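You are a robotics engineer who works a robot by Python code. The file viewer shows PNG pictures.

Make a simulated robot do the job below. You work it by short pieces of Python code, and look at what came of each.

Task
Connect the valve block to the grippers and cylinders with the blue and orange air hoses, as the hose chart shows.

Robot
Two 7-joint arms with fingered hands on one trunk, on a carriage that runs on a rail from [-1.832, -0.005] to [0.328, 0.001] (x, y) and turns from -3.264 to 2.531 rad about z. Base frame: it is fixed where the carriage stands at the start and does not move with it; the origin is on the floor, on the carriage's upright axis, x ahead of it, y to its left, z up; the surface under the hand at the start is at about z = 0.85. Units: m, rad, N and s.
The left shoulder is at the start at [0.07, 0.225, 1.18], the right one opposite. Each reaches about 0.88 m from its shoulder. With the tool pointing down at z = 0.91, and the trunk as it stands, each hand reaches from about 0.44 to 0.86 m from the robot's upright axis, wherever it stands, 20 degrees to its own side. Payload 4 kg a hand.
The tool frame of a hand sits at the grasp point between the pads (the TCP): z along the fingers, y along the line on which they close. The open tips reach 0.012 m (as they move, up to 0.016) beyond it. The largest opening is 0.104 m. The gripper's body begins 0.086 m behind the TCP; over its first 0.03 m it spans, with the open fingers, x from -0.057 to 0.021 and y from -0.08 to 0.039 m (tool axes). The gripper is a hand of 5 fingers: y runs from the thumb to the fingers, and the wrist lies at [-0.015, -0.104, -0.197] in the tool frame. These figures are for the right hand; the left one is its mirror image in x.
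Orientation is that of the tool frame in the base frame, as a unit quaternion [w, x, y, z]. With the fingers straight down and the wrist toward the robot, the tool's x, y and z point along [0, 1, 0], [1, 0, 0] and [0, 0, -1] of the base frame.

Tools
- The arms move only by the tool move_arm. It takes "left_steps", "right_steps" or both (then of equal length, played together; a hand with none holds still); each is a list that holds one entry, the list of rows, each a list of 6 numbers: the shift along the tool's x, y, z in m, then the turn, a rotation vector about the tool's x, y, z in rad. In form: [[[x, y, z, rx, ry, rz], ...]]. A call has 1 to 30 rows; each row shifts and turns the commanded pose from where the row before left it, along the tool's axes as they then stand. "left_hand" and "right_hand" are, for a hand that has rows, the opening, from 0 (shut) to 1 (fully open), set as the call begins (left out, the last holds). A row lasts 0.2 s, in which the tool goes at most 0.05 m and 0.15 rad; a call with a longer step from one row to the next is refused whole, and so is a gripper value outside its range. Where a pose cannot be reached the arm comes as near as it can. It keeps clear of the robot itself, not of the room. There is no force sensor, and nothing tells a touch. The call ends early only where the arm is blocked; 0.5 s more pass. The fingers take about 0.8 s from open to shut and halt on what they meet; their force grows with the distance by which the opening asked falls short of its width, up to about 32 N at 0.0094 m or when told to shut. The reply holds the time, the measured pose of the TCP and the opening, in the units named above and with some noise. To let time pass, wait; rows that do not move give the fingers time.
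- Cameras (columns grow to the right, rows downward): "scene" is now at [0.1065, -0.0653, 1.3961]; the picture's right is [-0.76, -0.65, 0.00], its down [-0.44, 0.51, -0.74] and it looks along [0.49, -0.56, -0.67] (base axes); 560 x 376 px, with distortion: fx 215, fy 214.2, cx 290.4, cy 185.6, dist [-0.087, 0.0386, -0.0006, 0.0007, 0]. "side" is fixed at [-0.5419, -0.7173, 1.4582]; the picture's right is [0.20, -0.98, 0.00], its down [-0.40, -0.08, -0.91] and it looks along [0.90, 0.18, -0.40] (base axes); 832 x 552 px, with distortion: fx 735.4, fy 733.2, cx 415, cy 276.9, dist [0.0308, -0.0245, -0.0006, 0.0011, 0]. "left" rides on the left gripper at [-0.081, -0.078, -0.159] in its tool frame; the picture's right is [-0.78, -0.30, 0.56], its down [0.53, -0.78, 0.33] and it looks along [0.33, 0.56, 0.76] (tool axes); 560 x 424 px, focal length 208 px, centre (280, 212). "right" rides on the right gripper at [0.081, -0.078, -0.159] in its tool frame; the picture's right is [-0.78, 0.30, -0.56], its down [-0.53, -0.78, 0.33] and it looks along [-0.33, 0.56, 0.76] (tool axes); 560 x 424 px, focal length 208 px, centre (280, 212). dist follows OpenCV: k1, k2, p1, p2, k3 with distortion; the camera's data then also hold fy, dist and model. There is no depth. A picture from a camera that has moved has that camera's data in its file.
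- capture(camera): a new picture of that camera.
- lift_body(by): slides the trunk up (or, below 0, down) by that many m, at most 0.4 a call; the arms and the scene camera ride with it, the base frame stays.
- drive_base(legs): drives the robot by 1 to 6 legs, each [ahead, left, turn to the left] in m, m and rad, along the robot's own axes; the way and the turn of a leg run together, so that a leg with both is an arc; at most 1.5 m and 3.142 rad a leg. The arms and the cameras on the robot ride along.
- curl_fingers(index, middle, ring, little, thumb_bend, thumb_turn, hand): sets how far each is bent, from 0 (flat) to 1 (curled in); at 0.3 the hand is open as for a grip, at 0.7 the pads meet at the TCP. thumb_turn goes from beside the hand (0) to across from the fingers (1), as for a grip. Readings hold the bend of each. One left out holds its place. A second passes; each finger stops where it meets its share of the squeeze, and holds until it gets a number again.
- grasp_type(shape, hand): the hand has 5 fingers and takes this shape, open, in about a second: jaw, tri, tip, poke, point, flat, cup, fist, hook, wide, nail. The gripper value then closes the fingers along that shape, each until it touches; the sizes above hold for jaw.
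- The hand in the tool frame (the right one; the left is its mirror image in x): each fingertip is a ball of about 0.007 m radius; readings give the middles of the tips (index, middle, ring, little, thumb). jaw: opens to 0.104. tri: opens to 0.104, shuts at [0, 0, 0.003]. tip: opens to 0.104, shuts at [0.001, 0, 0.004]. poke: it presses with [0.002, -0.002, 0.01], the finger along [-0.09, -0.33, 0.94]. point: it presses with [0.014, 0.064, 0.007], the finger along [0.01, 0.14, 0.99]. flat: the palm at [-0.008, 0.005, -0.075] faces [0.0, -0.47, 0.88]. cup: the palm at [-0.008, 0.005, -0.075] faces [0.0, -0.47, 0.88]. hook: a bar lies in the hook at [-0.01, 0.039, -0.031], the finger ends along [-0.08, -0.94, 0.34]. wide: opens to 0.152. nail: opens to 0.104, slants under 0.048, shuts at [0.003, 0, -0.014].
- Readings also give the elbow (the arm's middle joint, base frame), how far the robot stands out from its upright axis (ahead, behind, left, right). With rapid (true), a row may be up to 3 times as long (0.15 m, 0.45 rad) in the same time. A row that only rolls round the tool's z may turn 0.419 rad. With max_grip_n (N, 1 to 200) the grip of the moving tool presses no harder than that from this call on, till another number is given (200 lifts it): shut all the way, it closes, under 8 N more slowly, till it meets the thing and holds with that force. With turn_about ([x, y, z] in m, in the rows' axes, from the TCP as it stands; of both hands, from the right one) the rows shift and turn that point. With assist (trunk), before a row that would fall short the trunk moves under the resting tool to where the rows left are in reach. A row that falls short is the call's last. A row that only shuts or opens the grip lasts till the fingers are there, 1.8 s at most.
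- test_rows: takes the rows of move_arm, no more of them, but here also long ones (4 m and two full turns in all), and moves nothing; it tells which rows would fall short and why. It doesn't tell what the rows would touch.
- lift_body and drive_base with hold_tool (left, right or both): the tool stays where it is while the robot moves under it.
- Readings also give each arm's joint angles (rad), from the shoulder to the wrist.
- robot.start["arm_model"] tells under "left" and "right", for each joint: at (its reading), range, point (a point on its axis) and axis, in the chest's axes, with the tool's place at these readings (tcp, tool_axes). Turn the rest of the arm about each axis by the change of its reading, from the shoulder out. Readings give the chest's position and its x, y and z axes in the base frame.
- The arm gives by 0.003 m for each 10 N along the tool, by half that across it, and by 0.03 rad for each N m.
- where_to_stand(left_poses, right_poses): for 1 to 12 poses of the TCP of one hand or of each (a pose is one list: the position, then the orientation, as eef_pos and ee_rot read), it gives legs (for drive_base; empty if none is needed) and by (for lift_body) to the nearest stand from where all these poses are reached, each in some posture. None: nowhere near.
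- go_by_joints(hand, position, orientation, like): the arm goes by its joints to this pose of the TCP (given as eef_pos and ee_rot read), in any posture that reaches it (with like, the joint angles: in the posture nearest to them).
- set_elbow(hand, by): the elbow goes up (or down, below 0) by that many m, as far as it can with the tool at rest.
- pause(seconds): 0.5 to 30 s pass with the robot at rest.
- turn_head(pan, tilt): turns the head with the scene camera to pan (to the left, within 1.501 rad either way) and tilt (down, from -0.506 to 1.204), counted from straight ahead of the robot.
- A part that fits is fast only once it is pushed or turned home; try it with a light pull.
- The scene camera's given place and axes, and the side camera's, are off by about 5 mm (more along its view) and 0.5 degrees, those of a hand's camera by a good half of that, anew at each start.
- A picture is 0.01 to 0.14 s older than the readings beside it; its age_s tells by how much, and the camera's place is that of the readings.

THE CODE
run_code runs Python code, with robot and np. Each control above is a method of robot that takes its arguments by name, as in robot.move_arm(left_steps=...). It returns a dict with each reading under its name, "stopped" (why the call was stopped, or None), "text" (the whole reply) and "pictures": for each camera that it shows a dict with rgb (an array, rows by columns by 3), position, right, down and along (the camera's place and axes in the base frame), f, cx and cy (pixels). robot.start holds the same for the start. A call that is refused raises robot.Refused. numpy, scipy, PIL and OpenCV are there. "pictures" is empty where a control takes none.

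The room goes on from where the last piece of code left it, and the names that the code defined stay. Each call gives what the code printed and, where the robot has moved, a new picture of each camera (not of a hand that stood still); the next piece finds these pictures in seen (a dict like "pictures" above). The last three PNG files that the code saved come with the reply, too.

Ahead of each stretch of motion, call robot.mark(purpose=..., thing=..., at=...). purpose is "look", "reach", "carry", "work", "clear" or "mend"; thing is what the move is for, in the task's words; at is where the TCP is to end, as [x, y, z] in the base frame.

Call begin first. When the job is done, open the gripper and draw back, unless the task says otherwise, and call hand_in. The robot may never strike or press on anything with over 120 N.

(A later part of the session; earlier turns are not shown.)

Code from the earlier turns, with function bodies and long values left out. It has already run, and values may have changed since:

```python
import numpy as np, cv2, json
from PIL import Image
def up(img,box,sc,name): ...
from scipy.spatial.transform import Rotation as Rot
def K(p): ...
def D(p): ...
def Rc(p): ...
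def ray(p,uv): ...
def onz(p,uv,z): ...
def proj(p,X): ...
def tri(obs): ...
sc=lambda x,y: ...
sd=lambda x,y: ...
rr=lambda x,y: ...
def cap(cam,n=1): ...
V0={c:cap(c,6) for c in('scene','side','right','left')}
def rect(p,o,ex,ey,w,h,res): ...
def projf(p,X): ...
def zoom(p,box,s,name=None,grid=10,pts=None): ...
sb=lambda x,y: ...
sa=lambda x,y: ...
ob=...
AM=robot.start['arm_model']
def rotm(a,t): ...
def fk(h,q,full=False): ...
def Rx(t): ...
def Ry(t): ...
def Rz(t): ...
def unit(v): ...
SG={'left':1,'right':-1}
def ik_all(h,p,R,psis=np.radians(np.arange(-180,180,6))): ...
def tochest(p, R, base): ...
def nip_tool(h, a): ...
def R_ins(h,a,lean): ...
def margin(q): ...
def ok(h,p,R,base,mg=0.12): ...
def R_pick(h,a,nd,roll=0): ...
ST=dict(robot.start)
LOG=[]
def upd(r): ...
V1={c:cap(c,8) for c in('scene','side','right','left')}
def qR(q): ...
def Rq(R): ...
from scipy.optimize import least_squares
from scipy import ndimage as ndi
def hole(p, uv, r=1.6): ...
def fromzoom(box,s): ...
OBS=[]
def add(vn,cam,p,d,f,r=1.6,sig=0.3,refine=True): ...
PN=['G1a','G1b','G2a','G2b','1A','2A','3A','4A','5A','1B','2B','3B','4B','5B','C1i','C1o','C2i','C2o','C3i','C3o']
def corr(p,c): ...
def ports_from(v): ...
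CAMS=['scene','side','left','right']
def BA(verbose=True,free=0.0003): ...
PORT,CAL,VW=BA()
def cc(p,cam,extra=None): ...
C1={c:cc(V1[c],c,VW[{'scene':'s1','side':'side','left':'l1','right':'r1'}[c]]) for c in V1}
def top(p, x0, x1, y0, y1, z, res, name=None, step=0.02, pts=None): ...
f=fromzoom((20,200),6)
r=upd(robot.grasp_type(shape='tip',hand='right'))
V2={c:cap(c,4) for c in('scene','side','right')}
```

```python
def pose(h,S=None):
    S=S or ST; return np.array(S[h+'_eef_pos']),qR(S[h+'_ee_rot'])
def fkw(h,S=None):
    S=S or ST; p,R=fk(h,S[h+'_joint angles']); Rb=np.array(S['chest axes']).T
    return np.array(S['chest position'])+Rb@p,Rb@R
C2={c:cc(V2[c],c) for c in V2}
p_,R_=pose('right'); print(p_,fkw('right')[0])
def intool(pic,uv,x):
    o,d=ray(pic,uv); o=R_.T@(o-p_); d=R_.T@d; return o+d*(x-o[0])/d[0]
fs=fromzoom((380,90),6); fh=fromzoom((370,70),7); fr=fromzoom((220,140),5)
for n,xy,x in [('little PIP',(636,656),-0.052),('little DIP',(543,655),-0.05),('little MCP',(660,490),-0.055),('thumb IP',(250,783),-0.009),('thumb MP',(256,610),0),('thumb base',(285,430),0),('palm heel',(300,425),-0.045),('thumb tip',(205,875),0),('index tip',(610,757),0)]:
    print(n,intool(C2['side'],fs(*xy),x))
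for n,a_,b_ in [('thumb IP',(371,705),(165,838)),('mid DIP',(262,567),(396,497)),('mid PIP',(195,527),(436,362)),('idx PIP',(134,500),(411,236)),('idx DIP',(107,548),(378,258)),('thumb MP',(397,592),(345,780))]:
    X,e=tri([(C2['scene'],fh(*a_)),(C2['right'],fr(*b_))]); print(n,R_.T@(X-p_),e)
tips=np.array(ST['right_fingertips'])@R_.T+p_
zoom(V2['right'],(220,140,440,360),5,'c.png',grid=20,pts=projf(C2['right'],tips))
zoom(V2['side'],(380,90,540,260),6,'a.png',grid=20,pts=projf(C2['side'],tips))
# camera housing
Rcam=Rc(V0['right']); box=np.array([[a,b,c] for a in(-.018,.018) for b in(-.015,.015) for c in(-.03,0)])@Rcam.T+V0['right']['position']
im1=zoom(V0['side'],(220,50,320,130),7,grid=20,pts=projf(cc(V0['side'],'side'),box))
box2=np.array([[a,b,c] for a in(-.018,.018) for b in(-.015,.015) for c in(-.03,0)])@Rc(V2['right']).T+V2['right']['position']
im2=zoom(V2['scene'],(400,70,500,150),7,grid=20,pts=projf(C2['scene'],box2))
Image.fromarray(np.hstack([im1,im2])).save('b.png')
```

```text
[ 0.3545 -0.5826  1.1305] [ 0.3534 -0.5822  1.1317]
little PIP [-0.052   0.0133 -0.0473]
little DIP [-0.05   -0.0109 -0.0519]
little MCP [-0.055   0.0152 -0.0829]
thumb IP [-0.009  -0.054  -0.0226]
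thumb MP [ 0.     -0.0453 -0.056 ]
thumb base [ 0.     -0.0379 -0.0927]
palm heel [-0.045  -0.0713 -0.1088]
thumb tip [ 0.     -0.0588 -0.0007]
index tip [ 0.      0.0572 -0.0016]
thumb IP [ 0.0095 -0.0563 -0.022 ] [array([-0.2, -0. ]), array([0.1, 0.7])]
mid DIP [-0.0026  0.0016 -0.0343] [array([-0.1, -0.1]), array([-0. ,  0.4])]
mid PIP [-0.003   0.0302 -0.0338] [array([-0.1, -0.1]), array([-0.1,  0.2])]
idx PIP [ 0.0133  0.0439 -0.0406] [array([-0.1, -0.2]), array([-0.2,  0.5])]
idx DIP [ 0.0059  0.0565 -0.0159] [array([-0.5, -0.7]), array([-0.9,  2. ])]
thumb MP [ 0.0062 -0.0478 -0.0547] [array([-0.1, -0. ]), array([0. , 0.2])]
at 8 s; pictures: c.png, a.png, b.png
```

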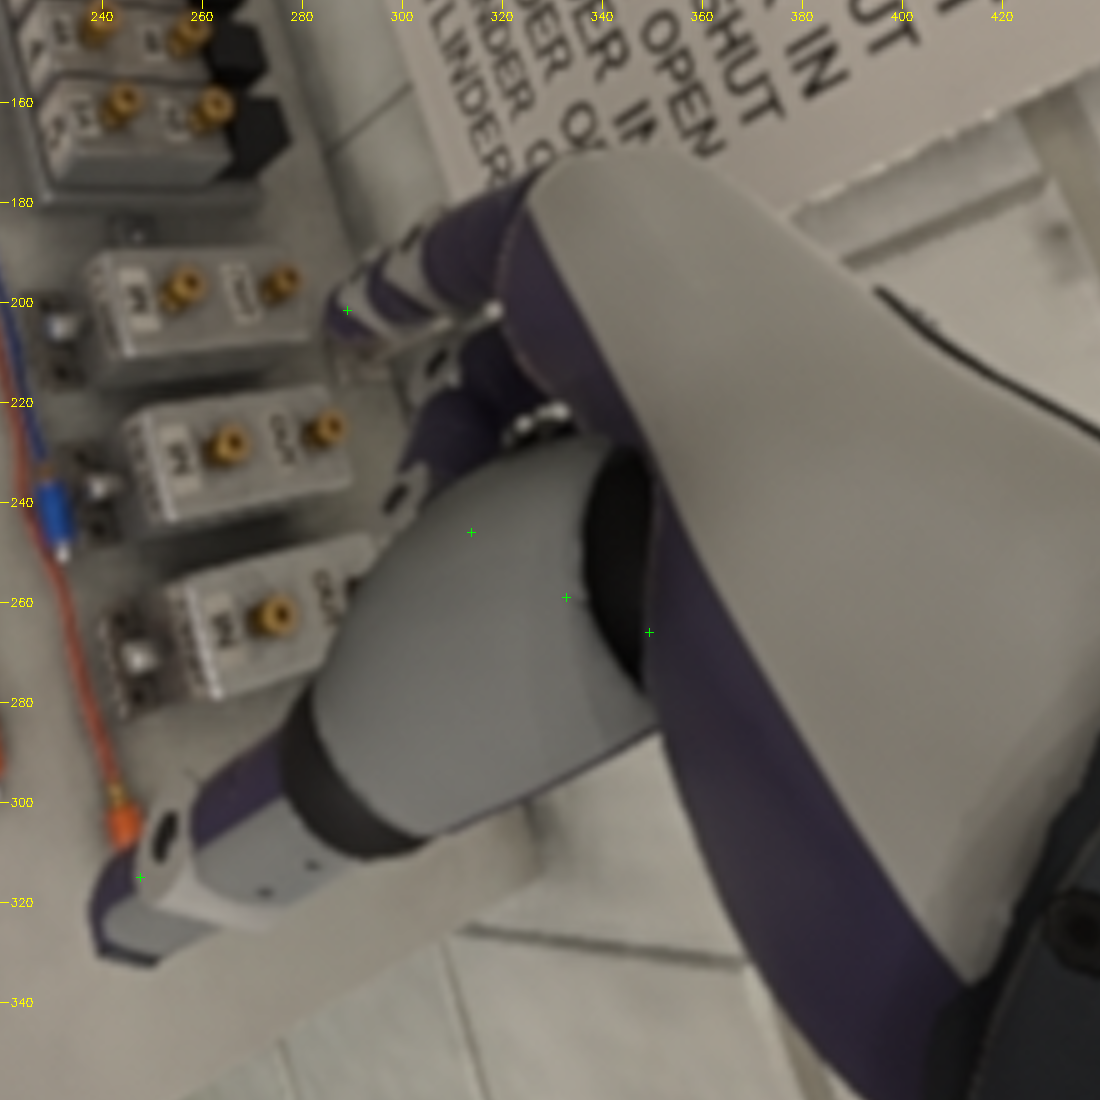

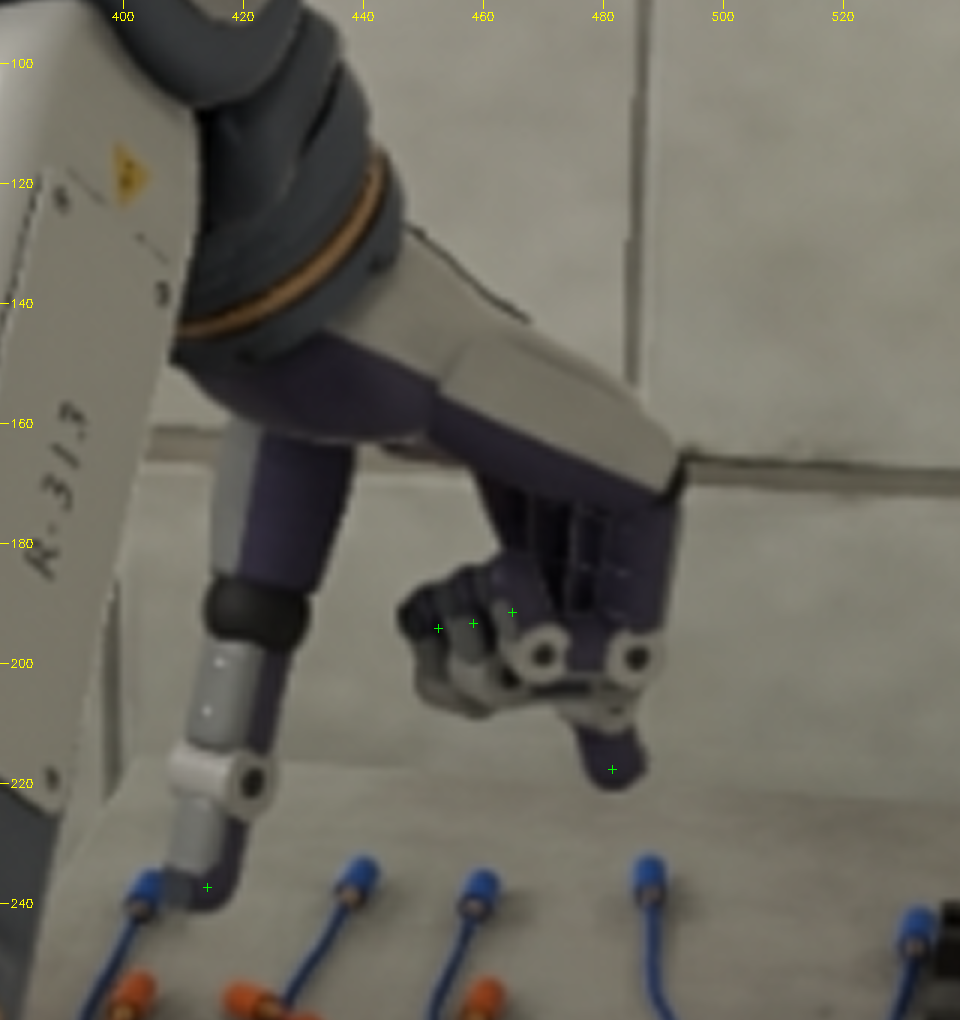

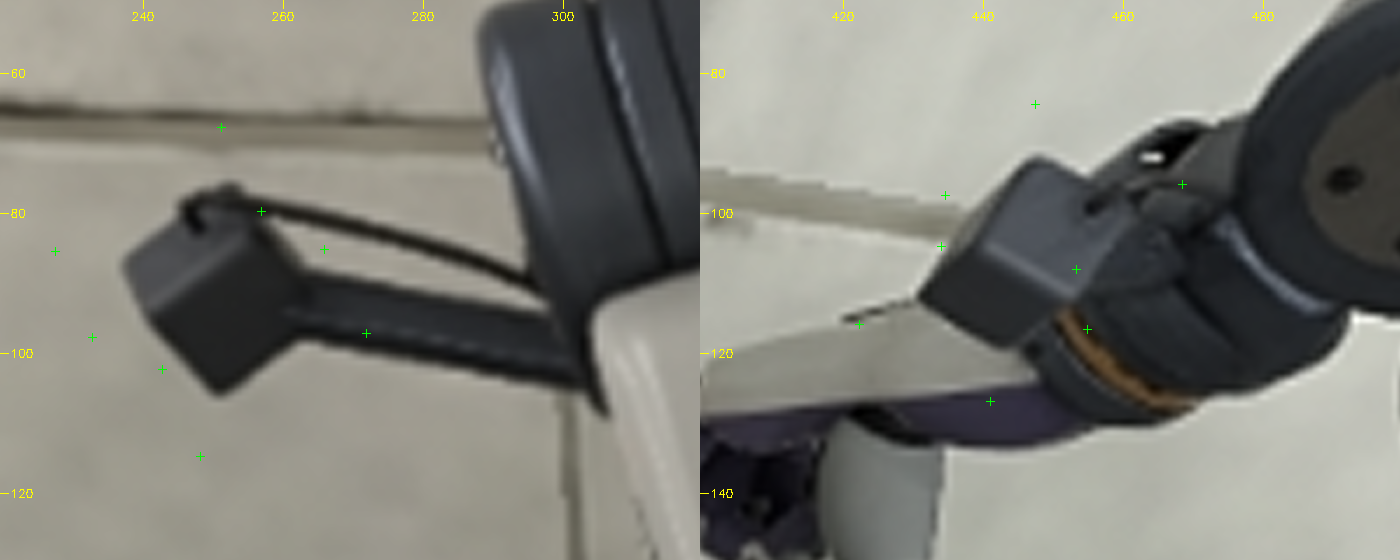

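```python
from scipy.spatial.transform import Slerp
from scipy.interpolate import CubicSpline, PchipInterpolator
rad=np.radians; deg=np.degrees
def base(S=None):
    S=S or ST; c=S['chest position']; ax=S['chest axes'][0]; return (c[0],c[1],np.arctan2(ax[1],ax[0]),c[2])
def show_ik(h,p,R,b=None,step=15):
    b=b or base(); so=ik_all(h,*tochest(p,R,b),psis=rad(np.arange(-60,151,step)))
    for q,e,ps in so:
        if q[5]<0 or abs(q[5])<0.6: print('  psi',round(deg(ps)),q.round(2),'m',margin(q).round(2),'elbow',(Rz(b[2])@e+[b[0],b[1],b[3]]).round(2))
A=rad(42)
print('pick'); show_ik('right',(0.326,-0.612,0.861),R_pick('right',A,np.pi))
print('pick th-1.2'); show_ik('right',(0.326,-0.612,0.861),R_pick('right',A,np.pi),(0.328,0,-1.2,1.18))
print('pick front'); show_ik('right',(0.292,-0.394,0.861),R_pick('right',A,np.pi))
print('pick front th-1.5'); show_ik('right',(0.292,-0.394,0.861),R_pick('right',A,np.pi),(0.328,0,-1.5,1.18))
print('ins'); show_ik('right',PORT['1B']+[0,0,0.02],R_ins('right',A,rad(170)))
print('left pick th-0.7'); show_ik('left',(0.887,-0.443,0.861),R_pick('left',A,rad(36)))
print('left pick th-1.6'); show_ik('left',(0.887,-0.443,0.861),R_pick('left',A,rad(36)),(0.328,0,-1.6,1.18))
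print('left pick th-1.6 b4'); show_ik('left',(1.04,-0.57,0.861),R_pick('left',A,rad(8)),(0.328,0,-1.6,1.18))
print('left ins G1a'); show_ik('left',PORT['G1a']+[0,0,0.02],R_ins('left',A,rad(90)),(0.328,0,-1.8,1.12))
```

```text
pick
  psi -30 [ 0.35 -0.34  0.55  1.93 -1.31 -1.36 -0.22] m 0.06 elbow [ 0.4  -0.22  0.88]
  psi -15 [ 0.26 -0.16  0.37  1.93 -1.17 -1.56 -0.15] m 0.24 elbow [ 0.35 -0.25  0.86]
  psi 0 [ 0.2   0.04  0.21  1.93 -1.02 -1.76 -0.05] m 0.25 elbow [ 0.29 -0.28  0.85]
  psi 15 [ 0.17  0.25  0.05  1.93 -0.84 -1.94  0.09] m 0.07 elbow [ 0.24 -0.33  0.86]
  psi 105 [ 1.41  1.09 -1.94  1.93  0.77 -1.99  1.49] m 0.01 elbow [ 0.18 -0.55  1.15]
  psi 120 [ 1.75  0.97 -2.39  1.93  0.96 -1.83  1.64] m 0.18 elbow [ 0.22 -0.55  1.2 ]
  psi 150 [-1.11  2.54  0.23  1.93  1.26 -1.43  1.84] m 0.03 elbow [ 0.32 -0.53  1.29]
pick th-1.2
  psi -15 [ 0.44 -0.34 -0.12  1.49 -1.22 -1.57  0.02] m 0.07 elbow [ 0.31 -0.25  0.9 ]
  psi 0 [ 0.48 -0.17 -0.31  1.49 -1.03 -1.74  0.1 ] m 0.23 elbow [ 0.26 -0.28  0.89]
  psi 15 [ 0.54 -0.01 -0.5   1.49 -0.81 -1.88  0.22] m 0.13 elbow [ 0.22 -0.32  0.9 ]
  psi 30 [ 0.64  0.13 -0.71  1.49 -0.57 -2.    0.37] m 0.01 elbow [ 0.19 -0.36  0.92]
  psi 90 [ 1.29  0.38 -1.7   1.49  0.56 -2.    1.15] m 0.01 elbow [ 0.15 -0.47  1.09]
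  psi 105 [ 1.47  0.34 -1.96  1.49  0.8  -1.89  1.31] m 0.12 elbow [ 0.17 -0.48  1.14]
  psi 120 [ 1.62  0.25 -2.2   1.49  1.02 -1.74  1.42] m 0.27 elbow [ 0.2  -0.48  1.19]
  psi 135 [ 1.75  0.14 -2.43  1.49  1.21 -1.58  1.5 ] m 0.14 elbow [ 0.23 -0.47  1.23]
pick front
  psi -30 [-0.36 -0.38 -0.11  2.42 -1.44 -1.69  0.03] m 0.03 elbow [ 0.25 -0.06  0.88]
  psi -15 [-0.32 -0.14 -0.21  2.42 -1.35 -1.94  0.07] m 0.07 elbow [ 0.2  -0.12  0.86]
  psi 120 [ 1.66  0.58 -2.47  2.42  1.37 -1.89  2.52] m 0.09 elbow [ 0.35 -0.54  1.19]
pick front th-1.5
  psi -15 [-0.02 -0.32 -0.8   1.89 -1.33 -1.81  0.03] m 0.08 elbow [ 0.23 -0.08  0.86]
  psi 120 [ 1.67 -0.18 -2.21  1.89  1.25 -1.91  1.89] m 0.1 elbow [ 0.21 -0.41  1.2 ]
  psi 135 [ 1.83 -0.31 -2.34  1.89  1.41 -1.69  1.94] m 0.09 elbow [ 0.25 -0.39  1.25]
ins
  psi -60 [ 1.14 -0.34  1.04  1.07 -0.73 -0.79  0.6 ] m 0.06 elbow [ 0.53 -0.34  1.05]
  psi -45 [ 1.04 -0.26  0.78  1.07 -0.6  -0.87  0.75] m 0.14 elbow [ 0.51 -0.35  1.02]
  psi -30 [ 0.96 -0.16  0.53  1.07 -0.47 -0.94  0.9 ] m 0.24 elbow [ 0.48 -0.37  1.  ]
  psi -15 [ 0.9  -0.04  0.3   1.07 -0.33 -1.    1.05] m 0.36 elbow [ 0.45 -0.39  0.98]
  psi 0 [ 0.88  0.09  0.07  1.07 -0.19 -1.03  1.21] m 0.49 elbow [ 0.43 -0.42  0.98]
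  psi 15 [ 0.88  0.22 -0.16  1.07 -0.05 -1.05  1.36] m 0.62 elbow [ 0.4  -0.44  0.98]
  psi 30 [ 0.92  0.34 -0.39  1.07  0.09 -1.05  1.52] m 0.74 elbow [ 0.37 -0.47  1.  ]
  psi 45 [ 0.99  0.45 -0.65  1.07  0.24 -1.02  1.68] m 0.85 elbow [ 0.35 -0.49  1.02]
  psi 60 [ 1.09  0.54 -0.93  1.07  0.38 -0.98  1.83] m 0.95 elbow [ 0.34 -0.51  1.05]
  psi 75 [ 1.23  0.6  -1.23  1.07  0.51 -0.92  1.98] m 1.01 elbow [ 0.33 -0.53  1.09]
  psi 90 [ 1.38  0.63 -1.55  1.07  0.64 -0.85  2.13] m 0.87 elbow [ 0.33 -0.54  1.13]
  psi 105 [ 1.54  0.61 -1.87  1.07  0.77 -0.76  2.28] m 0.7 elbow [ 0.34 -0.54  1.17]
  psi 120 [ 1.68  0.55 -2.17  1.07  0.88 -0.66  2.42] m 0.39 elbow [ 0.36 -0.53  1.2 ]
  psi 135 [ 1.79  0.47 -2.45  1.07  0.99 -0.55  2.56] m 0.11 elbow [ 0.38 -0.52  1.23]
  psi 135 [ 1.79  0.47 -2.45  1.07 -2.16  0.55 -0.58] m 0.11 elbow [ 0.38 -0.52  1.23]
left pick th-0.7
  psi 15 [ 0.87 -0.33 -0.59  0.8  -0.69 -1.31  0.19] m 0.07 elbow [ 0.64 -0.13  0.99]
  psi 30 [ 0.93 -0.26 -0.81  0.8  -0.47 -1.37  0.28] m 0.14 elbow [ 0.67 -0.12  1.  ]
  psi 45 [ 1.02 -0.2  -1.04  0.8  -0.25 -1.41  0.38] m 0.2 elbow [ 0.69 -0.12  1.01]
  psi 60 [ 1.11 -0.16 -1.26  0.8  -0.03 -1.42  0.48] m 0.24 elbow [ 0.71 -0.12  1.04]
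  psi 75 [ 1.2  -0.14 -1.49  0.8   0.2  -1.41  0.59] m 0.26 elbow [ 0.72 -0.12  1.06]
  psi 90 [ 1.3  -0.14 -1.72  0.8   0.42 -1.38  0.69] m 0.26 elbow [ 0.73 -0.13  1.09]
  psi 105 [ 1.4  -0.17 -1.95  0.8   0.64 -1.33  0.78] m 0.23 elbow [ 0.73 -0.14  1.12]
  psi 120 [ 1.49 -0.22 -2.17  0.8   0.86 -1.26  0.86] m 0.19 elbow [ 0.72 -0.15  1.14]
  psi 135 [ 1.56 -0.28 -2.4   0.8   1.08 -1.17  0.92] m 0.12 elbow [ 0.7  -0.16  1.16]
left pick th-1.6
  psi -45 [ 0.64 -0.33  1.    1.83 -1.1  -0.92 -0.67] m 0.07 elbow [ 0.45 -0.28  0.93]
  psi -30 [ 0.48 -0.21  0.79  1.83 -1.01 -1.1  -0.54] m 0.19 elbow [ 0.49 -0.24  0.89]
  psi -15 [ 0.35 -0.05  0.6   1.83 -0.91 -1.28 -0.41] m 0.35 elbow [ 0.54 -0.21  0.87]
  psi 0 [ 0.25  0.12  0.44  1.83 -0.79 -1.44 -0.27] m 0.52 elbow [ 0.6  -0.18  0.86]
  psi 15 [ 0.18  0.31  0.29  1.83 -0.64 -1.58 -0.11] m 0.43 elbow [ 0.66 -0.16  0.87]
  psi 30 [ 0.13  0.51  0.14  1.83 -0.48 -1.69  0.07] m 0.32 elbow [ 0.72 -0.14  0.89]
  psi 45 [ 0.12  0.71 -0.02  1.83 -0.3  -1.77  0.27] m 0.23 elbow [ 0.77 -0.13  0.93]
  psi 60 [ 0.15  0.91 -0.21  1.83 -0.1  -1.81  0.49] m 0.19 elbow [ 0.81 -0.14  0.97]
  psi 75 [ 0.28  1.09 -0.49  1.83  0.11 -1.81  0.71] m 0.19 elbow [ 0.85 -0.15  1.03]
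  psi 90 [ 0.63  1.25 -0.98  1.83  0.31 -1.77  0.92] m 0.24 elbow [ 0.87 -0.17  1.09]
  psi 105 [ 1.3   1.29 -1.79  1.83  0.49 -1.68  1.12] m 0.32 elbow [ 0.87 -0.19  1.14]
  psi 120 [ 1.82  1.18 -2.45  1.83  0.66 -1.57  1.3 ] m 0.12 elbow [ 0.86 -0.23  1.2 ]
  psi 135 [-1.11  2.14  0.33  1.83  0.8  -1.43  1.46] m 0.04 elbow [ 0.83 -0.26  1.25]
  psi 150 [-1.04  2.34  0.11  1.83  0.92 -1.27  1.6 ] m 0.11 elbow [ 0.79 -0.3   1.28]
left pick th-1.6 b4
  psi -60 [ 1.01  0.09  1.37  1.24 -0.52 -0.67 -1.61] m 0.49 elbow [ 0.59 -0.37  1.  ]
  psi -45 [ 0.87  0.13  1.17  1.24 -0.47 -0.74 -1.39] m 0.54 elbow [ 0.61 -0.34  0.97]
  psi -30 [ 0.74  0.21  0.98  1.24 -0.41 -0.81 -1.19] m 0.61 elbow [ 0.63 -0.31  0.94]
  psi -15 [ 0.62  0.3   0.79  1.24 -0.33 -0.87 -1.  ] m 0.7 elbow [ 0.66 -0.28  0.93]
  psi 0 [ 0.52  0.41  0.61  1.24 -0.24 -0.91 -0.8 ] m 0.81 elbow [ 0.69 -0.25  0.92]
  psi 15 [ 0.44  0.54  0.43  1.24 -0.15 -0.94 -0.61] m 0.94 elbow [ 0.73 -0.22  0.93]
  psi 30 [ 0.38  0.68  0.25  1.24 -0.05 -0.96 -0.42] m 1.05 elbow [ 0.76 -0.2   0.94]
  psi 45 [ 0.34  0.83  0.06  1.24  0.05 -0.96 -0.23] m 1.05 elbow [ 0.8  -0.18  0.97]
  psi 60 [ 0.36  0.97 -0.17  1.24  0.15 -0.94 -0.04] m 1.06 elbow [ 0.83 -0.17  1.  ]
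  psi 75 [ 0.45  1.11 -0.47  1.24  0.24 -0.91  0.16] m 1.1 elbow [ 0.85 -0.17  1.05]
  psi 90 [ 0.69  1.23 -0.91  1.24  0.33 -0.87  0.35] m 1.14 elbow [ 0.86 -0.18  1.09]
  psi 105 [ 1.14  1.28 -1.55  1.24  0.41 -0.81  0.55] m 1.02 elbow [ 0.87 -0.19  1.13]
  psi 120 [ 1.6   1.23 -2.2   1.24  0.48 -0.74  0.75] m 0.36 elbow [ 0.86 -0.21  1.17]
left ins G1a
  psi -60 [ 1.26  0.44  1.26  0.93 -0.85 -0.82  0.71] m 0.84 elbow [ 0.62 -0.44  1.03]
  psi -45 [ 1.14  0.48  1.07  0.93 -0.69 -0.91  0.82] m 0.88 elbow [ 0.64 -0.42  1.01]
  psi -30 [ 1.03  0.54  0.89  0.93 -0.53 -0.98  0.95] m 0.89 elbow [ 0.66 -0.41  0.99]
  psi -15 [ 0.93  0.62  0.71  0.93 -0.36 -1.03  1.08] m 0.89 elbow [ 0.68 -0.39  0.97]
  psi 0 [ 0.85  0.72  0.52  0.93 -0.2  -1.06  1.21] m 0.89 elbow [ 0.71 -0.37  0.97]
  psi 15 [ 0.79  0.82  0.33  0.93 -0.03 -1.08  1.35] m 0.89 elbow [ 0.74 -0.35  0.97]
  psi 30 [ 0.75  0.93  0.13  0.93  0.14 -1.07  1.48] m 0.89 elbow [ 0.76 -0.33  0.99]
  psi 45 [ 0.74  1.04 -0.11  0.93  0.3  -1.04  1.62] m 0.89 elbow [ 0.79 -0.31  1.01]
  psi 60 [ 0.81  1.15 -0.4   0.93  0.47 -1.    1.75] m 0.89 elbow [ 0.8  -0.3   1.03]
  psi 75 [ 0.98  1.25 -0.8   0.93  0.63 -0.94  1.87] m 0.89 elbow [ 0.82 -0.3   1.06]
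  psi 90 [ 1.33  1.3  -1.37  0.93  0.79 -0.86  1.99] m 0.89 elbow [ 0.82 -0.3   1.1 ]
  psi 105 [ 1.74  1.29 -2.    0.93  0.95 -0.77  2.1 ] m 0.56 elbow [ 0.82 -0.3   1.13]
  psi 120 [ 2.02  1.21 -2.51  0.93  1.11 -0.66  2.19] m 0.06 elbow [ 0.81 -0.31  1.16]
  psi 120 [-1.12  1.93  0.64  0.93  1.11 -0.66  2.19] m 0.03 elbow [ 0.81 -0.31  1.16]
  psi 135 [-0.99  2.03  0.28  0.93  1.28 -0.55  2.27] m 0.16 elbow [ 0.79 -0.32  1.19]
  psi 135 [-0.99  2.03  0.28  0.93 -1.87  0.55 -0.87] m 0.16 elbow [ 0.79 -0.32  1.19]
  psi 150 [-0.96  2.14  0.02  0.93  1.46 -0.43  2.32] m 0.2 elbow [ 0.77 -0.34  1.21]
  psi 150 [-0.96  2.14  0.02  0.93 -1.68  0.43 -0.82] m 0.2 elbow [ 0.77 -0.34  1.21]
at 8 s; pictures: none, as the robot has not moved
```

```python
# general grip: n_t = nipple direction in tool frame; k=+1 pen (nipple to little-finger side), k=-1 reverse
def nt(h,a,k): return np.array([SG[h]*k*np.sin(a),0,np.cos(a)])
def Rins(h,a,k,lean):
    u=np.array([np.cos(lean),np.sin(lean),0]); dn=np.array([0,0,-1.])
    z=dn*np.cos(a)-u*np.sin(a); x=k*SG[h]*(dn*np.sin(a)+u*np.cos(a)); return np.stack([x,np.cross(z,x),z],1)
def Rpick(h,a,k,nd,roll=0):
    n=np.array([np.cos(nd),np.sin(nd),0]); dn=np.array([0,0,-1.])
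    z=n*np.cos(a)+dn*np.sin(a); x=k*SG[h]*(n*np.sin(a)-dn*np.cos(a)); R=np.stack([x,np.cross(z,x),z],1)
    return rotm(n,k*SG[h]*roll)@R
def okm(h,p,R,b,ps=(20,35,50,65,80)):
    so=[margin(s[0]) for s in ik_all(h,*tochest(p,R,b),psis=rad(ps)) if s[0][3]>0.35 and s[0][5]<0.3]
    return (len([m for m in so if m>0.1]))
NEAR={'b5':(0.409,-0.664),'o5':(0.269,-0.663),'b4':(0.45,-0.614),'o4':(0.324,-0.612),'b3':(0.42,-0.535),'o2':(0.312,-0.503),'o3':(0.268,-0.546),'b2':(0.423,-0.433),'o1':(0.292,-0.394),'b1':(0.395,-0.381)}
FAR={'b5':(1.004,-0.674),'o5':(0.866,-0.641),'b4':(1.04,-0.57),'o4':(0.887,-0.443),'b3':(1.015,-0.509),'o2':(0.905,-0.525),'o3':(0.858,-0.468),'b2':(1.02,-0.461),'o1':(0.888,-0.402),'b1':(0.99,-0.385)}
def leans(h,a,k,p,b):
    L=[l for l in range(-30,270,10) if okm(h,p+np.array([0,0,0.025]),Rins(h,a,k,rad(l)),b)>=2]
    return f'{L[0]}..{L[-1]}' if L else '-'
for th,z in[(-0.4,1.18),(-0.4,1.3),(-0.6,1.3),(-0.8,1.3),(-0.6,1.38)]:
    b=(0.328,0,th,z); print('R pen',th,z,[okm('right',(*p,0.861),Rpick('right',rad(42),1,np.pi),b) for p in NEAR.values()],{k:leans('right',rad(42),1,PORT[k],b) for k in('1B','3B','C1o','C3o')})
for th,z in[(-1.5,1.18),(-1.75,1.18),(-1.75,1.26),(-2.0,1.18),(-2.0,1.26)]:
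    b=(0.328,0,th,z); print('L rev',th,z,[okm('left',(*p,0.861),Rpick('left',rad(55),-1,np.pi),b) for p in NEAR.values()],{k:leans('left',rad(55),-1,PORT[k],b) for k in('1B','3B','C1o','C3o')})
    print('L pen',th,z,[okm('left',(*p,0.861),Rpick('left',rad(42),1,0),b) for p in FAR.values()],{k:leans('left',rad(42),1,PORT[k],b) for k in('G1a','G1b','G2b','2B','5B')})
```

```text
R pen -0.4 1.18 [0, 2, 0, 0, 0, 0, 1, 0, 0, 0] {'1B': '100..230', '3B': '110..240', 'C1o': '110..250', 'C3o': '100..240'}
R pen -0.4 1.3 [3, 5, 1, 3, 0, 1, 3, 0, 0, 0] {'1B': '110..220', '3B': '90..230', 'C1o': '90..240', 'C3o': '80..230'}
R pen -0.6 1.3 [3, 5, 1, 2, 0, 0, 2, 0, 0, 0] {'1B': '130..210', '3B': '100..220', 'C1o': '90..230', 'C3o': '90..230'}
R pen -0.8 1.3 [5, 5, 1, 2, 0, 0, 1, 0, 0, 0] {'1B': '150..190', '3B': '120..210', 'C1o': '80..220', 'C3o': '80..230'}
R pen -0.6 1.38 [5, 5, 5, 5, 1, 1, 4, 0, 0, 0] {'1B': '140..190', '3B': '120..210', 'C1o': '90..220', 'C3o': '70..220'}
L rev -1.5 1.18 [5, 5, 5, 5, 5, 5, 5, 5, 5, 5] {'1B': '90..190', '3B': '80..190', 'C1o': '70..170', 'C3o': '70..150'}
L pen -1.5 1.18 [5, 5, 5, 5, 5, 5, 5, 5, 5, 5] {'G1a': '80..90', 'G1b': '60..110', 'G2b': '30..120', '2B': '10..120', '5B': '0..110'}
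L rev -1.75 1.18 [5, 5, 5, 5, 5, 5, 5, 5, 0, 0] {'1B': '80..210', '3B': '70..210', 'C1o': '50..190', 'C3o': '50..170'}
L pen -1.75 1.18 [5, 5, 5, 5, 5, 5, 5, 8, 5, 6] {'G1a': '60..120', 'G1b': '50..130', 'G2b': '20..140', '2B': '0..140', '5B': '-20..110'}
L rev -1.75 1.26 [5, 5, 5, 5, 5, 5, 5, 5, 5, 5] {'1B': '80..200', '3B': '70..200', 'C1o': '60..180', 'C3o': '50..160'}
L pen -1.75 1.26 [5, 5, 5, 5, 5, 5, 5, 5, 5, 5] {'G1a': '70..110', 'G1b': '50..120', 'G2b': '30..130', '2B': '10..130', '5B': '-10..130'}
L rev -2.0 1.18 [5, 5, 5, 5, 5, 5, 5, 0, 0, 0] {'1B': '70..220', '3B': '60..220', 'C1o': '40..210', 'C3o': '30..190'}
L pen -2.0 1.18 [5, 5, 9, 4, 7, 7, 5, 4, 4, 4] {'G1a': '60..130', 'G1b': '40..140', 'G2b': '20..150', '2B': '-10..120', '5B': '-30..100'}
L rev -2.0 1.26 [5, 5, 5, 5, 5, 5, 5, 5, 5, 5] {'1B': '80..220', '3B': '60..220', 'C1o': '50..200', 'C3o': '40..180'}
L pen -2.0 1.26 [5, 5, 7, 5, 6, 5, 5, 5, 5, 5] {'G1a': '60..120', 'G1b': '50..130', 'G2b': '20..140', '2B': '0..150', '5B': '-20..110'}
at 8 s; pictures: none, as the robot has not moved
```

```python
C0={c:cc(V0[c],c,VW.get({'scene':'s0','side':'side','left':'x','right':'r0'}[c])) for c in V0}
fl=fromzoom((300,90),5.5); f1=fromzoom((200,20),5); f0=fromzoom((280,280),9); fs1=fromzoom((220,140),7)
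print('C3 rod',tri([(C1['right'],f1(238,1256)),(C1['scene'],fs1(1148,527)),(C0['right'],f0(108,665))]))
print('C3 rod tip side',[ (lambda o,d:o+d*(0.3394-o[0])/d[0])(*ray(C1['side'],sa(*xy))) for xy in[(55,985),(115,985)]])
print('C3 corners',[onz(C1['side'],sa(*xy),0.904) for xy in[(124,958),(505,998),(130,860),(512,897)]],onz(C1['side'],sa(116,1103),0.851),onz(C1['side'],sa(35,1093),0.852))
print('C3 top corner tri',tri([(C1['side'],sa(124,958)),(C0['right'],f0(224,833))]))
print('valve',[onz(C1['left'],fl(*xy),0.906) for xy in[(530,357),(1180,400),(600,160)]],[onz(C1['left'],fl(*xy),0.861) for xy in[(519,403),(1403,490)]])
print('valve side',[onz(C1['side'],sa(*xy),0.906) for xy in[(167,535),(427,555)]], tri([(C1['side'],sa(525,297)),(C1['left'],fl(650,65))]))
print('G2 corner',tri([(C1['left'],fl(440,293)),(C1['scene'],fs1(325,175))]),onz(C1['left'],fl(440,293),0.904),onz(C1['left'],fl(247,285),0.904),onz(C1['left'],fl(482,185),0.904),onz(C1['left'],fl(55,278),0.904))
print('jaws',tri([(C1['left'],fl(352,385)),(C1['scene'],fs1(255,225)),(C1['side'],sa(168,262))]),tri([(C1['left'],fl(100,365)),(C1['scene'],fs1(78,175)),(C1['side'],sa(186,153))]))
```

```text
C3 rod (array([ 0.3392, -0.6785,  0.8722]), [array([-0.5,  0.1]), array([-0.1,  0.3]), array([1. , 0.4])])
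C3 rod tip side [array([ 0.3394, -0.6768,  0.8721]), array([ 0.3394, -0.6934,  0.8742])]
C3 corners [array([ 0.3081, -0.6961,  0.904 ]), array([ 0.3088, -0.7955,  0.904 ]), array([ 0.3578, -0.6947,  0.904 ]), array([ 0.3592, -0.7989,  0.904 ])] [ 0.3165 -0.6964  0.851 ] [ 0.3154 -0.6742  0.852 ]
C3 top corner tri (array([ 0.3167, -0.6961,  0.8985]), [array([ 0.1, -0.1]), array([-0.1,  0. ])])
valve [array([ 0.7749, -0.6906,  0.906 ]), array([ 0.606 , -0.6921,  0.906 ]), array([ 0.7777, -0.7764,  0.906 ])] [array([ 0.7859, -0.6957,  0.861 ]), array([ 0.5532, -0.6956,  0.861 ])]
valve side [array([ 0.5579, -0.6947,  0.906 ]), array([ 0.5597, -0.7782,  0.906 ])] (array([ 0.7724, -0.8157,  0.9101]), [array([-0.2,  0.2]), array([-0. , -0.2])])
G2 corner (array([ 0.8126, -0.7103,  0.915 ]), [array([ 0.1, -0.1]), array([-0.1,  0. ])]) [ 0.8172 -0.7172  0.904 ] [ 0.9011 -0.7171  0.904 ] [ 0.818  -0.7675  0.904 ] [ 1.0059 -0.7164  0.904 ]
jaws (array([ 0.8453, -0.6827,  0.8853]), [array([-0.1,  0.2]), array([0.1, 0.3]), array([ 0.5, -0.7])]) (array([ 0.9759, -0.683 ,  0.8819]), [array([-0.5, -0.1]), array([0.3, 0.3]), array([ 0. , -0.3])])
at 8 s; pictures: none, as the robot has not moved
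```

```python
ZT=0.851
BOX={}
for i,n in enumerate(('C1','C2','C3')):
    x=PORT[n+'i'][0]
    BOX[n]=(x-.023,x+.023,-0.797,-0.696,ZT,0.900); BOX[n+'rod']=(x-.005,x+.005,-0.696,-0.676,0.868,0.879); BOX[n+'foot']=(x-.023,x+.023,-0.696,-0.673,ZT,0.855)
BOX['V']=(0.560,0.780,-0.781,-0.695,ZT,0.902); BOX['Vs']=(0.563,0.777,-0.817,-0.781,ZT,0.910); BOX['Vb']=(0.553,0.787,-0.82,-0.694,ZT,0.862)
for n in('G1','G2'):
    x=(PORT[n+'a'][0]+PORT[n+'b'][0])/2
    BOX[n]=(x-.043,x+.043,-0.770,-0.719,ZT,0.900); BOX[n+'jaw']=(x-.022,x+.022,-0.719,-0.683,0.858,0.884)
BOX['chart']=(0.40,0.885,-0.87,-0.842,0.97,1.30); BOX['wallY']=(0,1.3,-1.0,-0.89,0,2); BOX['wallX']=(1.19,1.3,-1,0.5,0,2)
BOX['table']=(0.165,1.19,-0.89,-0.347,0.80,ZT)
def wire(p,box,s,name,keys=None):
    im=zoom(p,box,s,grid=20)
    for k,b in BOX.items():
        if k.startswith('wall'): continue
        c=np.array([[b[i],b[2+j],b[4+l]] for i in(0,1) for j in(0,1) for l in(0,1)]); uv=(projf(p,c)-box[:2]+.5)*s-.5
        for i in range(8):
            for m in(1,2,4):
                if not i&m and np.abs(uv[[i,i|m]]).max()<1e4: cv2.line(im,tuple(uv[i].round().astype(int)),tuple(uv[i|m].round().astype(int)),(0,255,0),1)
    Image.fromarray(im).save(name)
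wire(C1['side'],(490,200,690,450),5,'a.png'); wire(C1['left'],(290,60,560,195),5,'b.png'); wire(C1['scene'],(210,130,420,230),6,'c.png')
```

```text
at 8 s; pictures: a.png, b.png, c.png
```

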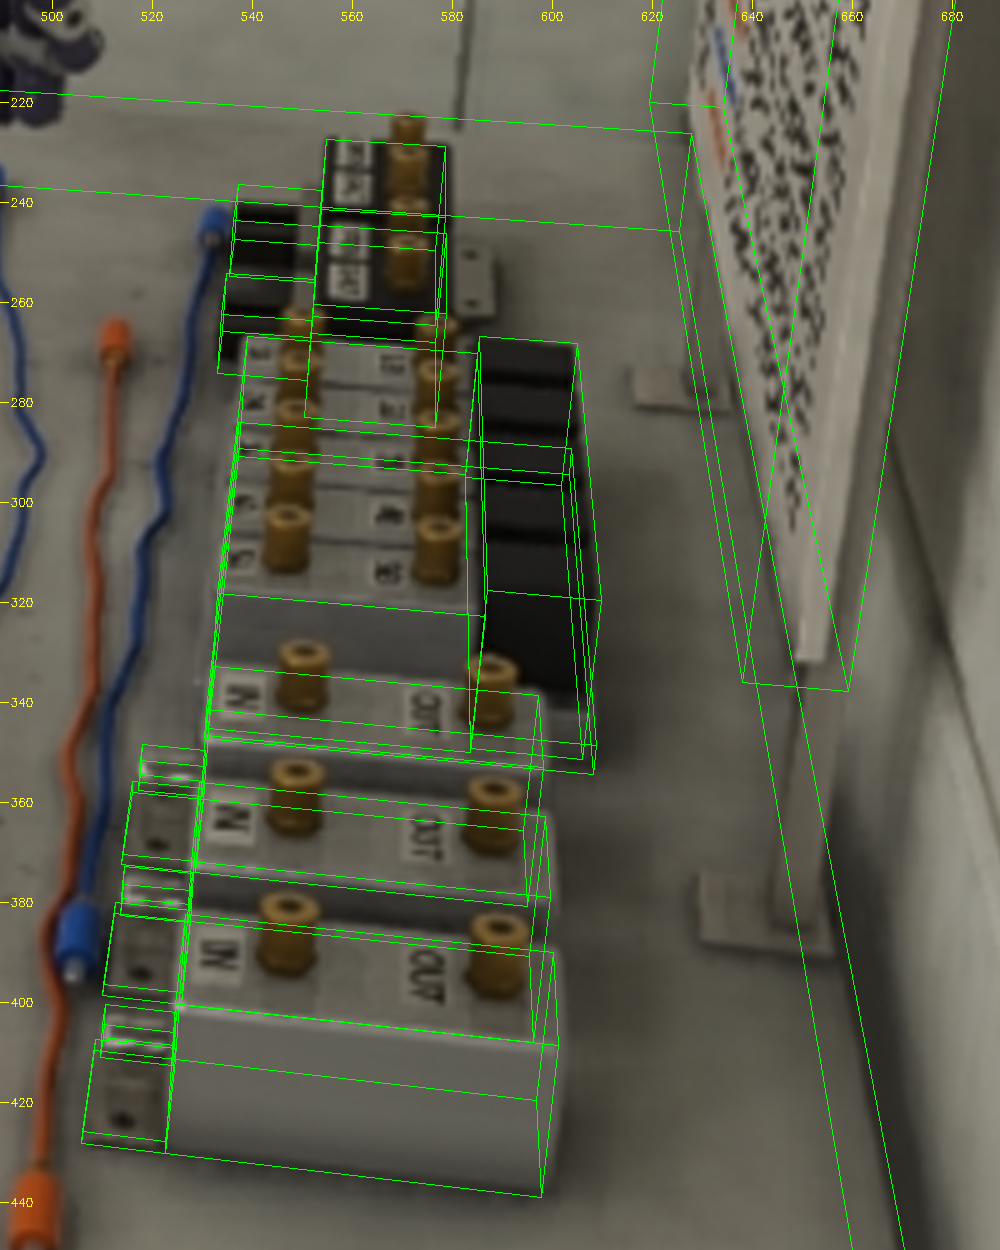

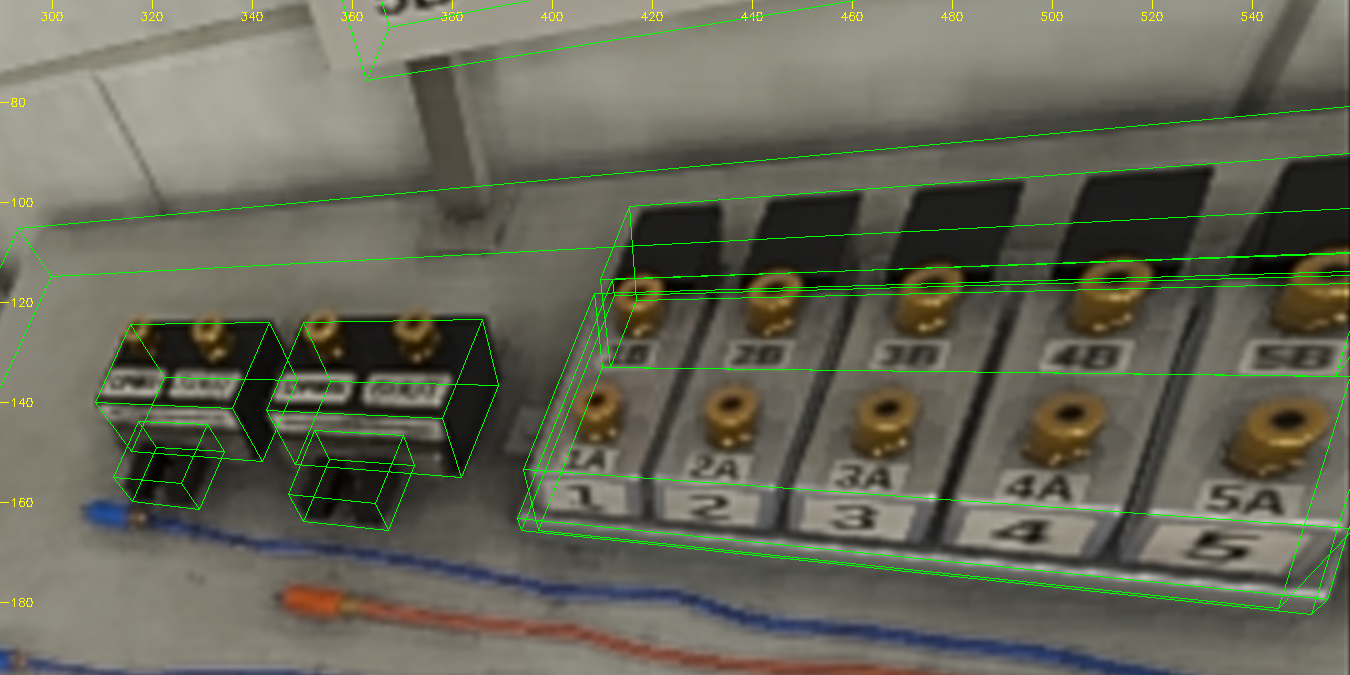

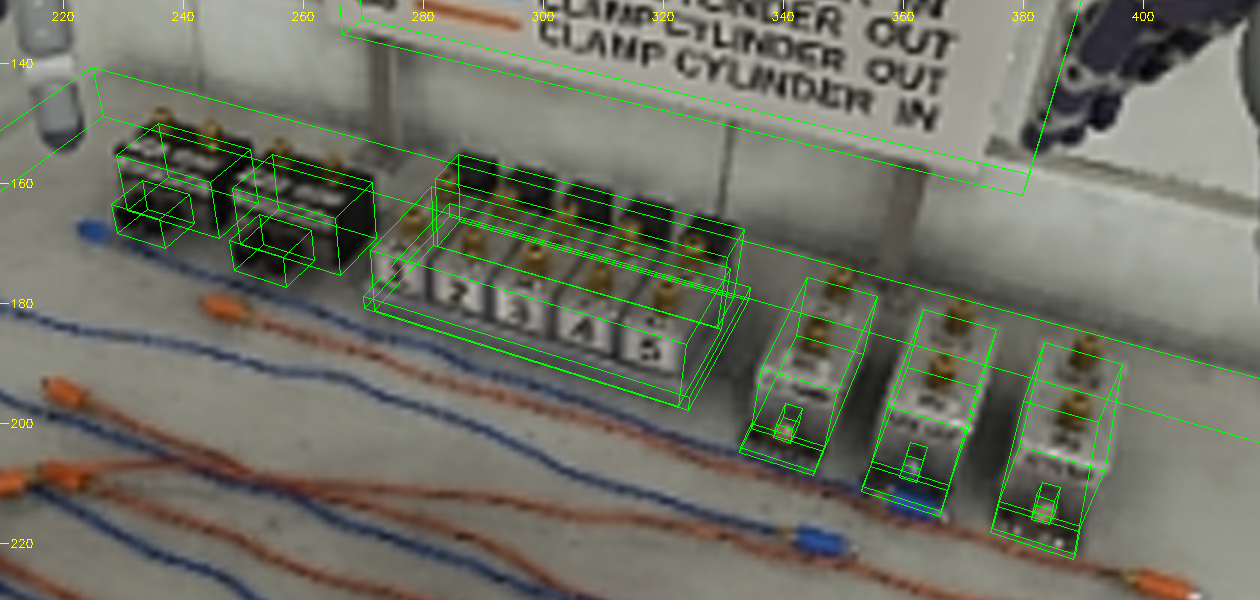

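```python
BOX['chart']=(0.41,0.91,-0.87,-0.85,0.97,1.30)
def chain(pts,n=4):
    pts=np.array(pts,float); return np.vstack([pts[i]+(pts[i+1]-pts[i])*t for i in range(len(pts)-1) for t in np.linspace(0,1,n,endpoint=False)]+[pts[-1]])
def hand_spheres(h,gap=0.014):
    e=(gap-0.014)/2
    parts={'index':chain([(0.001,0.014+e,0.004,.007),(0.004,0.024+.8*e,-0.011,.008),(0.008,0.032+.4*e,-0.036,.009),(0.012,0.022,-0.083,.011)]),
    'thumb':chain([(0,-0.014-e,0.003,.008),(0,-0.023-.75*e,-0.018,.010),(0,-0.032-.4*e,-0.053,.011),(0,-0.036,-0.095,.017)]),
    'mid':chain([(-0.0095,-0.004,-0.046,.007),(-0.010,0.002,-0.034,.008),(-0.010,0.030,-0.034,.009),(-0.008,0.025,-0.083,.011)]),
    'ring':chain([(-0.025,-0.008,-0.052,.007),(-0.026,-0.003,-0.040,.008),(-0.028,0.025,-0.040,.009),(-0.028,0.022,-0.085,.011)]),
    'little':chain([(-0.037,-0.008,-0.057,.007),(-0.042,-0.008,-0.050,.008),(-0.045,0.016,-0.048,.009),(-0.047,0.015,-0.086,.011)]),
    'palm':np.vstack([chain([(0.008,0.015,-0.09,.015),(0.002,-0.045,-0.125,.022)]),chain([(-0.043,0.01,-0.092,.015),(-0.035,-0.05,-0.125,.022)])]),
    'wrist':chain([(-0.015,-0.062,-0.141,.040),(-0.015,-0.104,-0.197,.048)]),
    'cam':np.vstack([[(0.0856,-0.086,-0.170,.020)],chain([(0.075,-0.086,-0.170,.008),(0.02,-0.085,-0.172,.008)])])}
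    S=np.vstack(list(parts.values())); names=sum([[k]*len(v) for k,v in parts.items()],[])
    if h=='left': S=S*[-1,1,1,1]
    return S,names
PLUGGED={}
EXTRA={}   # name -> (points, radius)
def clear(h,p,R,gap=0.014,skip=(),n=4,tips=False):
    S,names=hand_spheres(h,gap); X=S[:,:3]@R.T+p; out=[]
    for k,b in BOX.items():
        if k in skip: continue
        d=np.linalg.norm(np.maximum(0,np.maximum(np.array(b[0::2])-X,X-np.array(b[1::2]))),axis=1)-S[:,3]
        if k=='table' and not tips: d=np.where(S[:,2]>-0.015,1,d)
        i=d.argmin(); out.append((round(d[i],4),k,names[i]))
    for k in PN:
        if k in skip: continue
        c=PORT[k]; zt=c[2]+(0.036 if k in PLUGGED else 0)
        d=np.hypot(np.maximum(0,np.linalg.norm(X[:,:2]-c[:2],axis=1)-0.008),np.maximum(0,X[:,2]-zt))-S[:,3]; i=d.argmin(); out.append((round(d[i],4),k,names[i]))
    for k,(pts,r_) in EXTRA.items():
        if k in skip: continue
        d=np.linalg.norm(X[:,None]-pts[None],axis=2).min(1)-S[:,3]-r_; i=d.argmin(); out.append((round(d[i],4),k,names[i]))
    return [(float(a),b,c) for a,b,c in sorted(out)[:n]]
GP={'right':np.array([0.0005,0,0.0035]),'left':np.array([-0.0005,0,0.0035])}  # middle between the tip balls
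for a_ in(42,50):
  for nd in(180,190,200):
    R=Rpick('right',rad(a_),1,rad(nd)); p=np.array([0.271,-0.663,0.859])-R@GP['right']
    print(a_,nd,clear('right',p,R,0.03),[okm('right',p,R,(0.328,0,-0.7,z)) for z in(1.18,1.24,1.3)])
for a_ in(50,60):
  for nd in(180,190,200):
    R=Rpick('left',rad(a_),-1,rad(nd)); p=np.array([0.271,-0.663,0.859])-R@GP['left']
    print('L',a_,nd,clear('left',p,R,0.03))
for a_ in(42,50):
  for l in(130,150,170):
    R=Rins('right',rad(a_),1,rad(l)); p=PORT['1B']+[0,0,0.015]-R@GP['right']
    print(a_,l,clear('right',p,R,0.014,skip=('1B',)),[okm('right',p+[0,0,.02],R,(0.328,0,-0.7,z)) for z in(1.18,1.24,1.3)])
```

```text
42 180 [(-0.0076, 'C3', 'index'), (0.0082, 'C3rod', 'index'), (0.0103, 'table', 'index'), (0.0182, 'C3foot', 'index')] [1, 2, 5]
42 190 [(-0.0021, 'C3', 'index'), (0.0063, 'C3rod', 'index'), (0.0103, 'table', 'index'), (0.0153, 'C3foot', 'index')] [2, 5, 5]
42 200 [(0.0027, 'C3', 'index'), (0.0044, 'C3rod', 'index'), (0.0103, 'table', 'index'), (0.013, 'C3foot', 'index')] [5, 5, 5]
50 180 [(-0.0055, 'C3', 'index'), (0.0128, 'table', 'index'), (0.0171, 'C3rod', 'index'), (0.0199, 'C3i', 'index')] [1, 5, 5]
50 190 [(-0.001, 'C3', 'index'), (0.0128, 'table', 'index'), (0.014, 'C3rod', 'index'), (0.0196, 'C3foot', 'index')] [5, 5, 5]
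50 200 [(0.0023, 'C3', 'index'), (0.0112, 'C3rod', 'index'), (0.0128, 'table', 'index'), (0.0168, 'C3foot', 'index')] [5, 5, 5]
L 50 180 [(-0.009, 'C3rod', 'little'), (-0.0045, 'C3', 'mid'), (0.0052, 'C3foot', 'little'), (0.0092, 'table', 'little')]
L 50 190 [(-0.0048, 'C3rod', 'ring'), (0.0021, 'C3', 'mid'), (0.0064, 'C3foot', 'little'), (0.0092, 'table', 'little')]
L 50 200 [(0.001, 'C3rod', 'ring'), (0.0064, 'C3', 'index'), (0.0092, 'table', 'little'), (0.0103, 'C3foot', 'ring')]
L 60 180 [(-0.0071, 'C3rod', 'little'), (-0.001, 'C3', 'ring'), (0.0164, 'table', 'thumb'), (0.0169, 'C3foot', 'little')]
L 60 190 [(-0.0002, 'C3rod', 'little'), (0.0033, 'C3', 'mid'), (0.0164, 'table', 'thumb'), (0.0174, 'C3foot', 'little')]
L 60 200 [(0.0039, 'C3rod', 'ring'), (0.0079, 'C3', 'mid'), (0.0164, 'table', 'thumb'), (0.0185, 'C3foot', 'ring')]
42 130 [(0.0146, '2A', 'little'), (0.0212, 'Vs', 'index'), (0.0225, '2B', 'index'), (0.024, '1A', 'thumb')] [5, 5, 0]
42 150 [(0.0188, '2A', 'little'), (0.0195, '2B', 'ring'), (0.0206, 'Vs', 'index'), (0.022, '3B', 'little')] [5, 5, 5]
42 170 [(0.0159, '3B', 'little'), (0.02, '2B', 'ring'), (0.0204, 'Vs', 'index'), (0.0222, '1A', 'thumb')] [5, 5, 5]
50 130 [(0.0054, '2A', 'little'), (0.0172, '3A', 'little'), (0.018, '2B', 'ring'), (0.0213, 'Vs', 'index')] [5, 5, 5]
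50 150 [(0.0097, '2A', 'little'), (0.0128, '2B', 'ring'), (0.0157, '3B', 'little'), (0.018, '3A', 'little')] [5, 5, 5]
50 170 [(0.0074, '3B', 'little'), (0.0132, '2B', 'ring'), (0.0196, 'Vs', 'little'), (0.0216, '1A', 'thumb')] [5, 5, 5]
at 8 s; pictures: none, as the robot has not moved
```

```python
CMD={}
Rb0=Rz(-0.700); pb0=np.array([0.328,0.001,1.180])
for h in AM: CMD[h]=(pb0+Rb0@np.array(AM[h]['tcp']),Rb0@Rot.from_matrix(np.array(AM[h]['tool_axes']).T).as_matrix())
print(CMD['right'][0],CMD['left'][0])
def ang(R1,R2): return np.linalg.norm(Rot.from_matrix(R1.T@R2).as_rotvec())
def path(start,wps,v=0.04,w=0.13,ease=2.0,blend=1.2,vend=None,n=None):
    """smooth timed path through waypoints; returns list of poses (one per row)"""
    Ps=[start]+list(wps); T=[0]
    for i in range(1,len(Ps)):
        vi=Ps[i][2] if len(Ps[i])>2 else v
        T.append(T[-1]+max(np.linalg.norm(Ps[i][0]-Ps[i-1][0])/vi,ang(Ps[i-1][1],Ps[i][1])/w,1e-3))
    T=np.array(T); dt=0.02; pad=ease+blend+1
    tt=np.arange(-pad,T[-1]+pad,dt); tc=np.clip(tt,0,T[-1])
    pos=np.stack([np.interp(tc,T,[q[0][k] for q in Ps]) for k in range(3)],1)
    qs=Slerp(T,Rot.from_matrix([q[1] for q in Ps]))(tc).as_quat()
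    for i in range(1,len(qs)):
        if qs[i]@qs[i-1]<0: qs[i]*=-1
    k=max(1,int(ease/dt))|1
    pos=ndi.uniform_filter1d(pos,k,axis=0,mode='nearest'); qs=ndi.uniform_filter1d(qs,k,axis=0,mode='nearest')
    t0,t1=-ease/2,T[-1]+ease/2; N=n or max(1,int(np.ceil(t1-t0-1e-6)))
    out=[]
    for t in np.linspace(t0,t1,N+1)[1:]:
        i=int(np.clip(round((t+pad)/dt),0,len(tt)-1)); out.append((pos[i].copy(),Rot.from_quat(qs[i]).as_matrix()))
    out[-1]=(np.array(Ps[-1][0],float),Ps[-1][1]); return out
def rows_of(start,poses):
    rows=[];p,R=start[:2]
    for q,Q in poses:
        rows.append([float(x) for x in np.r_[R.T@(q-p),Rot.from_matrix(R.T@Q).as_rotvec()]]); p,R=q,Q
    return rows
def check(h,poses,gap=0.03,skip=(),test=True):
    worst=sorted([(clear(h,p,R,gap,skip,1)[0],i) for i,(p,R) in enumerate(poses)])[:3]
    print(len(poses),'rows; clearance',worst)
    if test:
        rows=rows_of(CMD[h],poses)
        if len(rows)>30: rows=rows_of(CMD[h],poses[1::2]+poses[-1:])
        print(robot.test_rows(**{h+'_steps':[rows]})['text'])
def go(h,poses,grip=None,force=None,quiet=False,**kw):
    r=None
    for i in range(0,len(poses),30):
        ch=poses[i:i+30]; a={h+'_steps':[rows_of(CMD[h],ch)]}
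        if grip is not None and i==0: a[h+'_hand']=float(grip)
        if force is not None and i==0: a['max_grip_n']=force
        r=upd(robot.move_arm(**a,**kw)); CMD[h]=ch[-1]; LOG[-1]['cmd']=(h,CMD[h])
        if r.get('stopped'): print(r['text'][:600]); break
    p,R=pose(h); pf,Rf=fkw(h)
    if not quiet: print(f"t={ST['t']} {h} at",p,'meas-cmd',(p-CMD[h][0])*1e3,deg(Rot.from_matrix(R@CMD[h][1].T).as_rotvec()).round(2),'fk-cmd',((pf-CMD[h][0])*1e3).round(1),'gap',ST[h+'_finger_gap'],'q',ST[h+'_joint angles'],'elbow',ST[h+'_elbow'],'chest z',ST['chest position'][2])
    return r
A=rad(46)
Rg=Rpick('right',A,1,rad(205)); pg=np.array([0.271,-0.663,0.859])-Rg@GP['right']
print(clear('right',pg,Rg,0.03))
pre=pg+[0,0.008,0.05]
ps=path(CMD['right'],[(pre+[0,0.01,0.06],Rg),(pre,Rg,0.03)])
check('right',ps)
```

```text
[ 0.3534 -0.583   1.1312] [ 0.7564 -0.4324  1.1712]
[(0.006, 'C3', 'index'), (0.0069, 'C3rod', 'index'), (0.0116, 'table', 'index'), (0.0139, 'C3foot', 'index')]
11 rows; clearance [((0.0246, 'C3', 'index'), 10), ((0.0298, 'C3', 'index'), 9), ((0.0472, 'C3', 'index'), 8)]
every row is in reach
right fingertips at the last pose, as now bent (base frame): [[0.297, -0.707, 0.91], [0.296, -0.64, 0.952], [0.289, -0.639, 0.969], [0.286, -0.64, 0.981], [0.247, -0.601, 0.91]]
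at 10 s; pictures: scene, side
```

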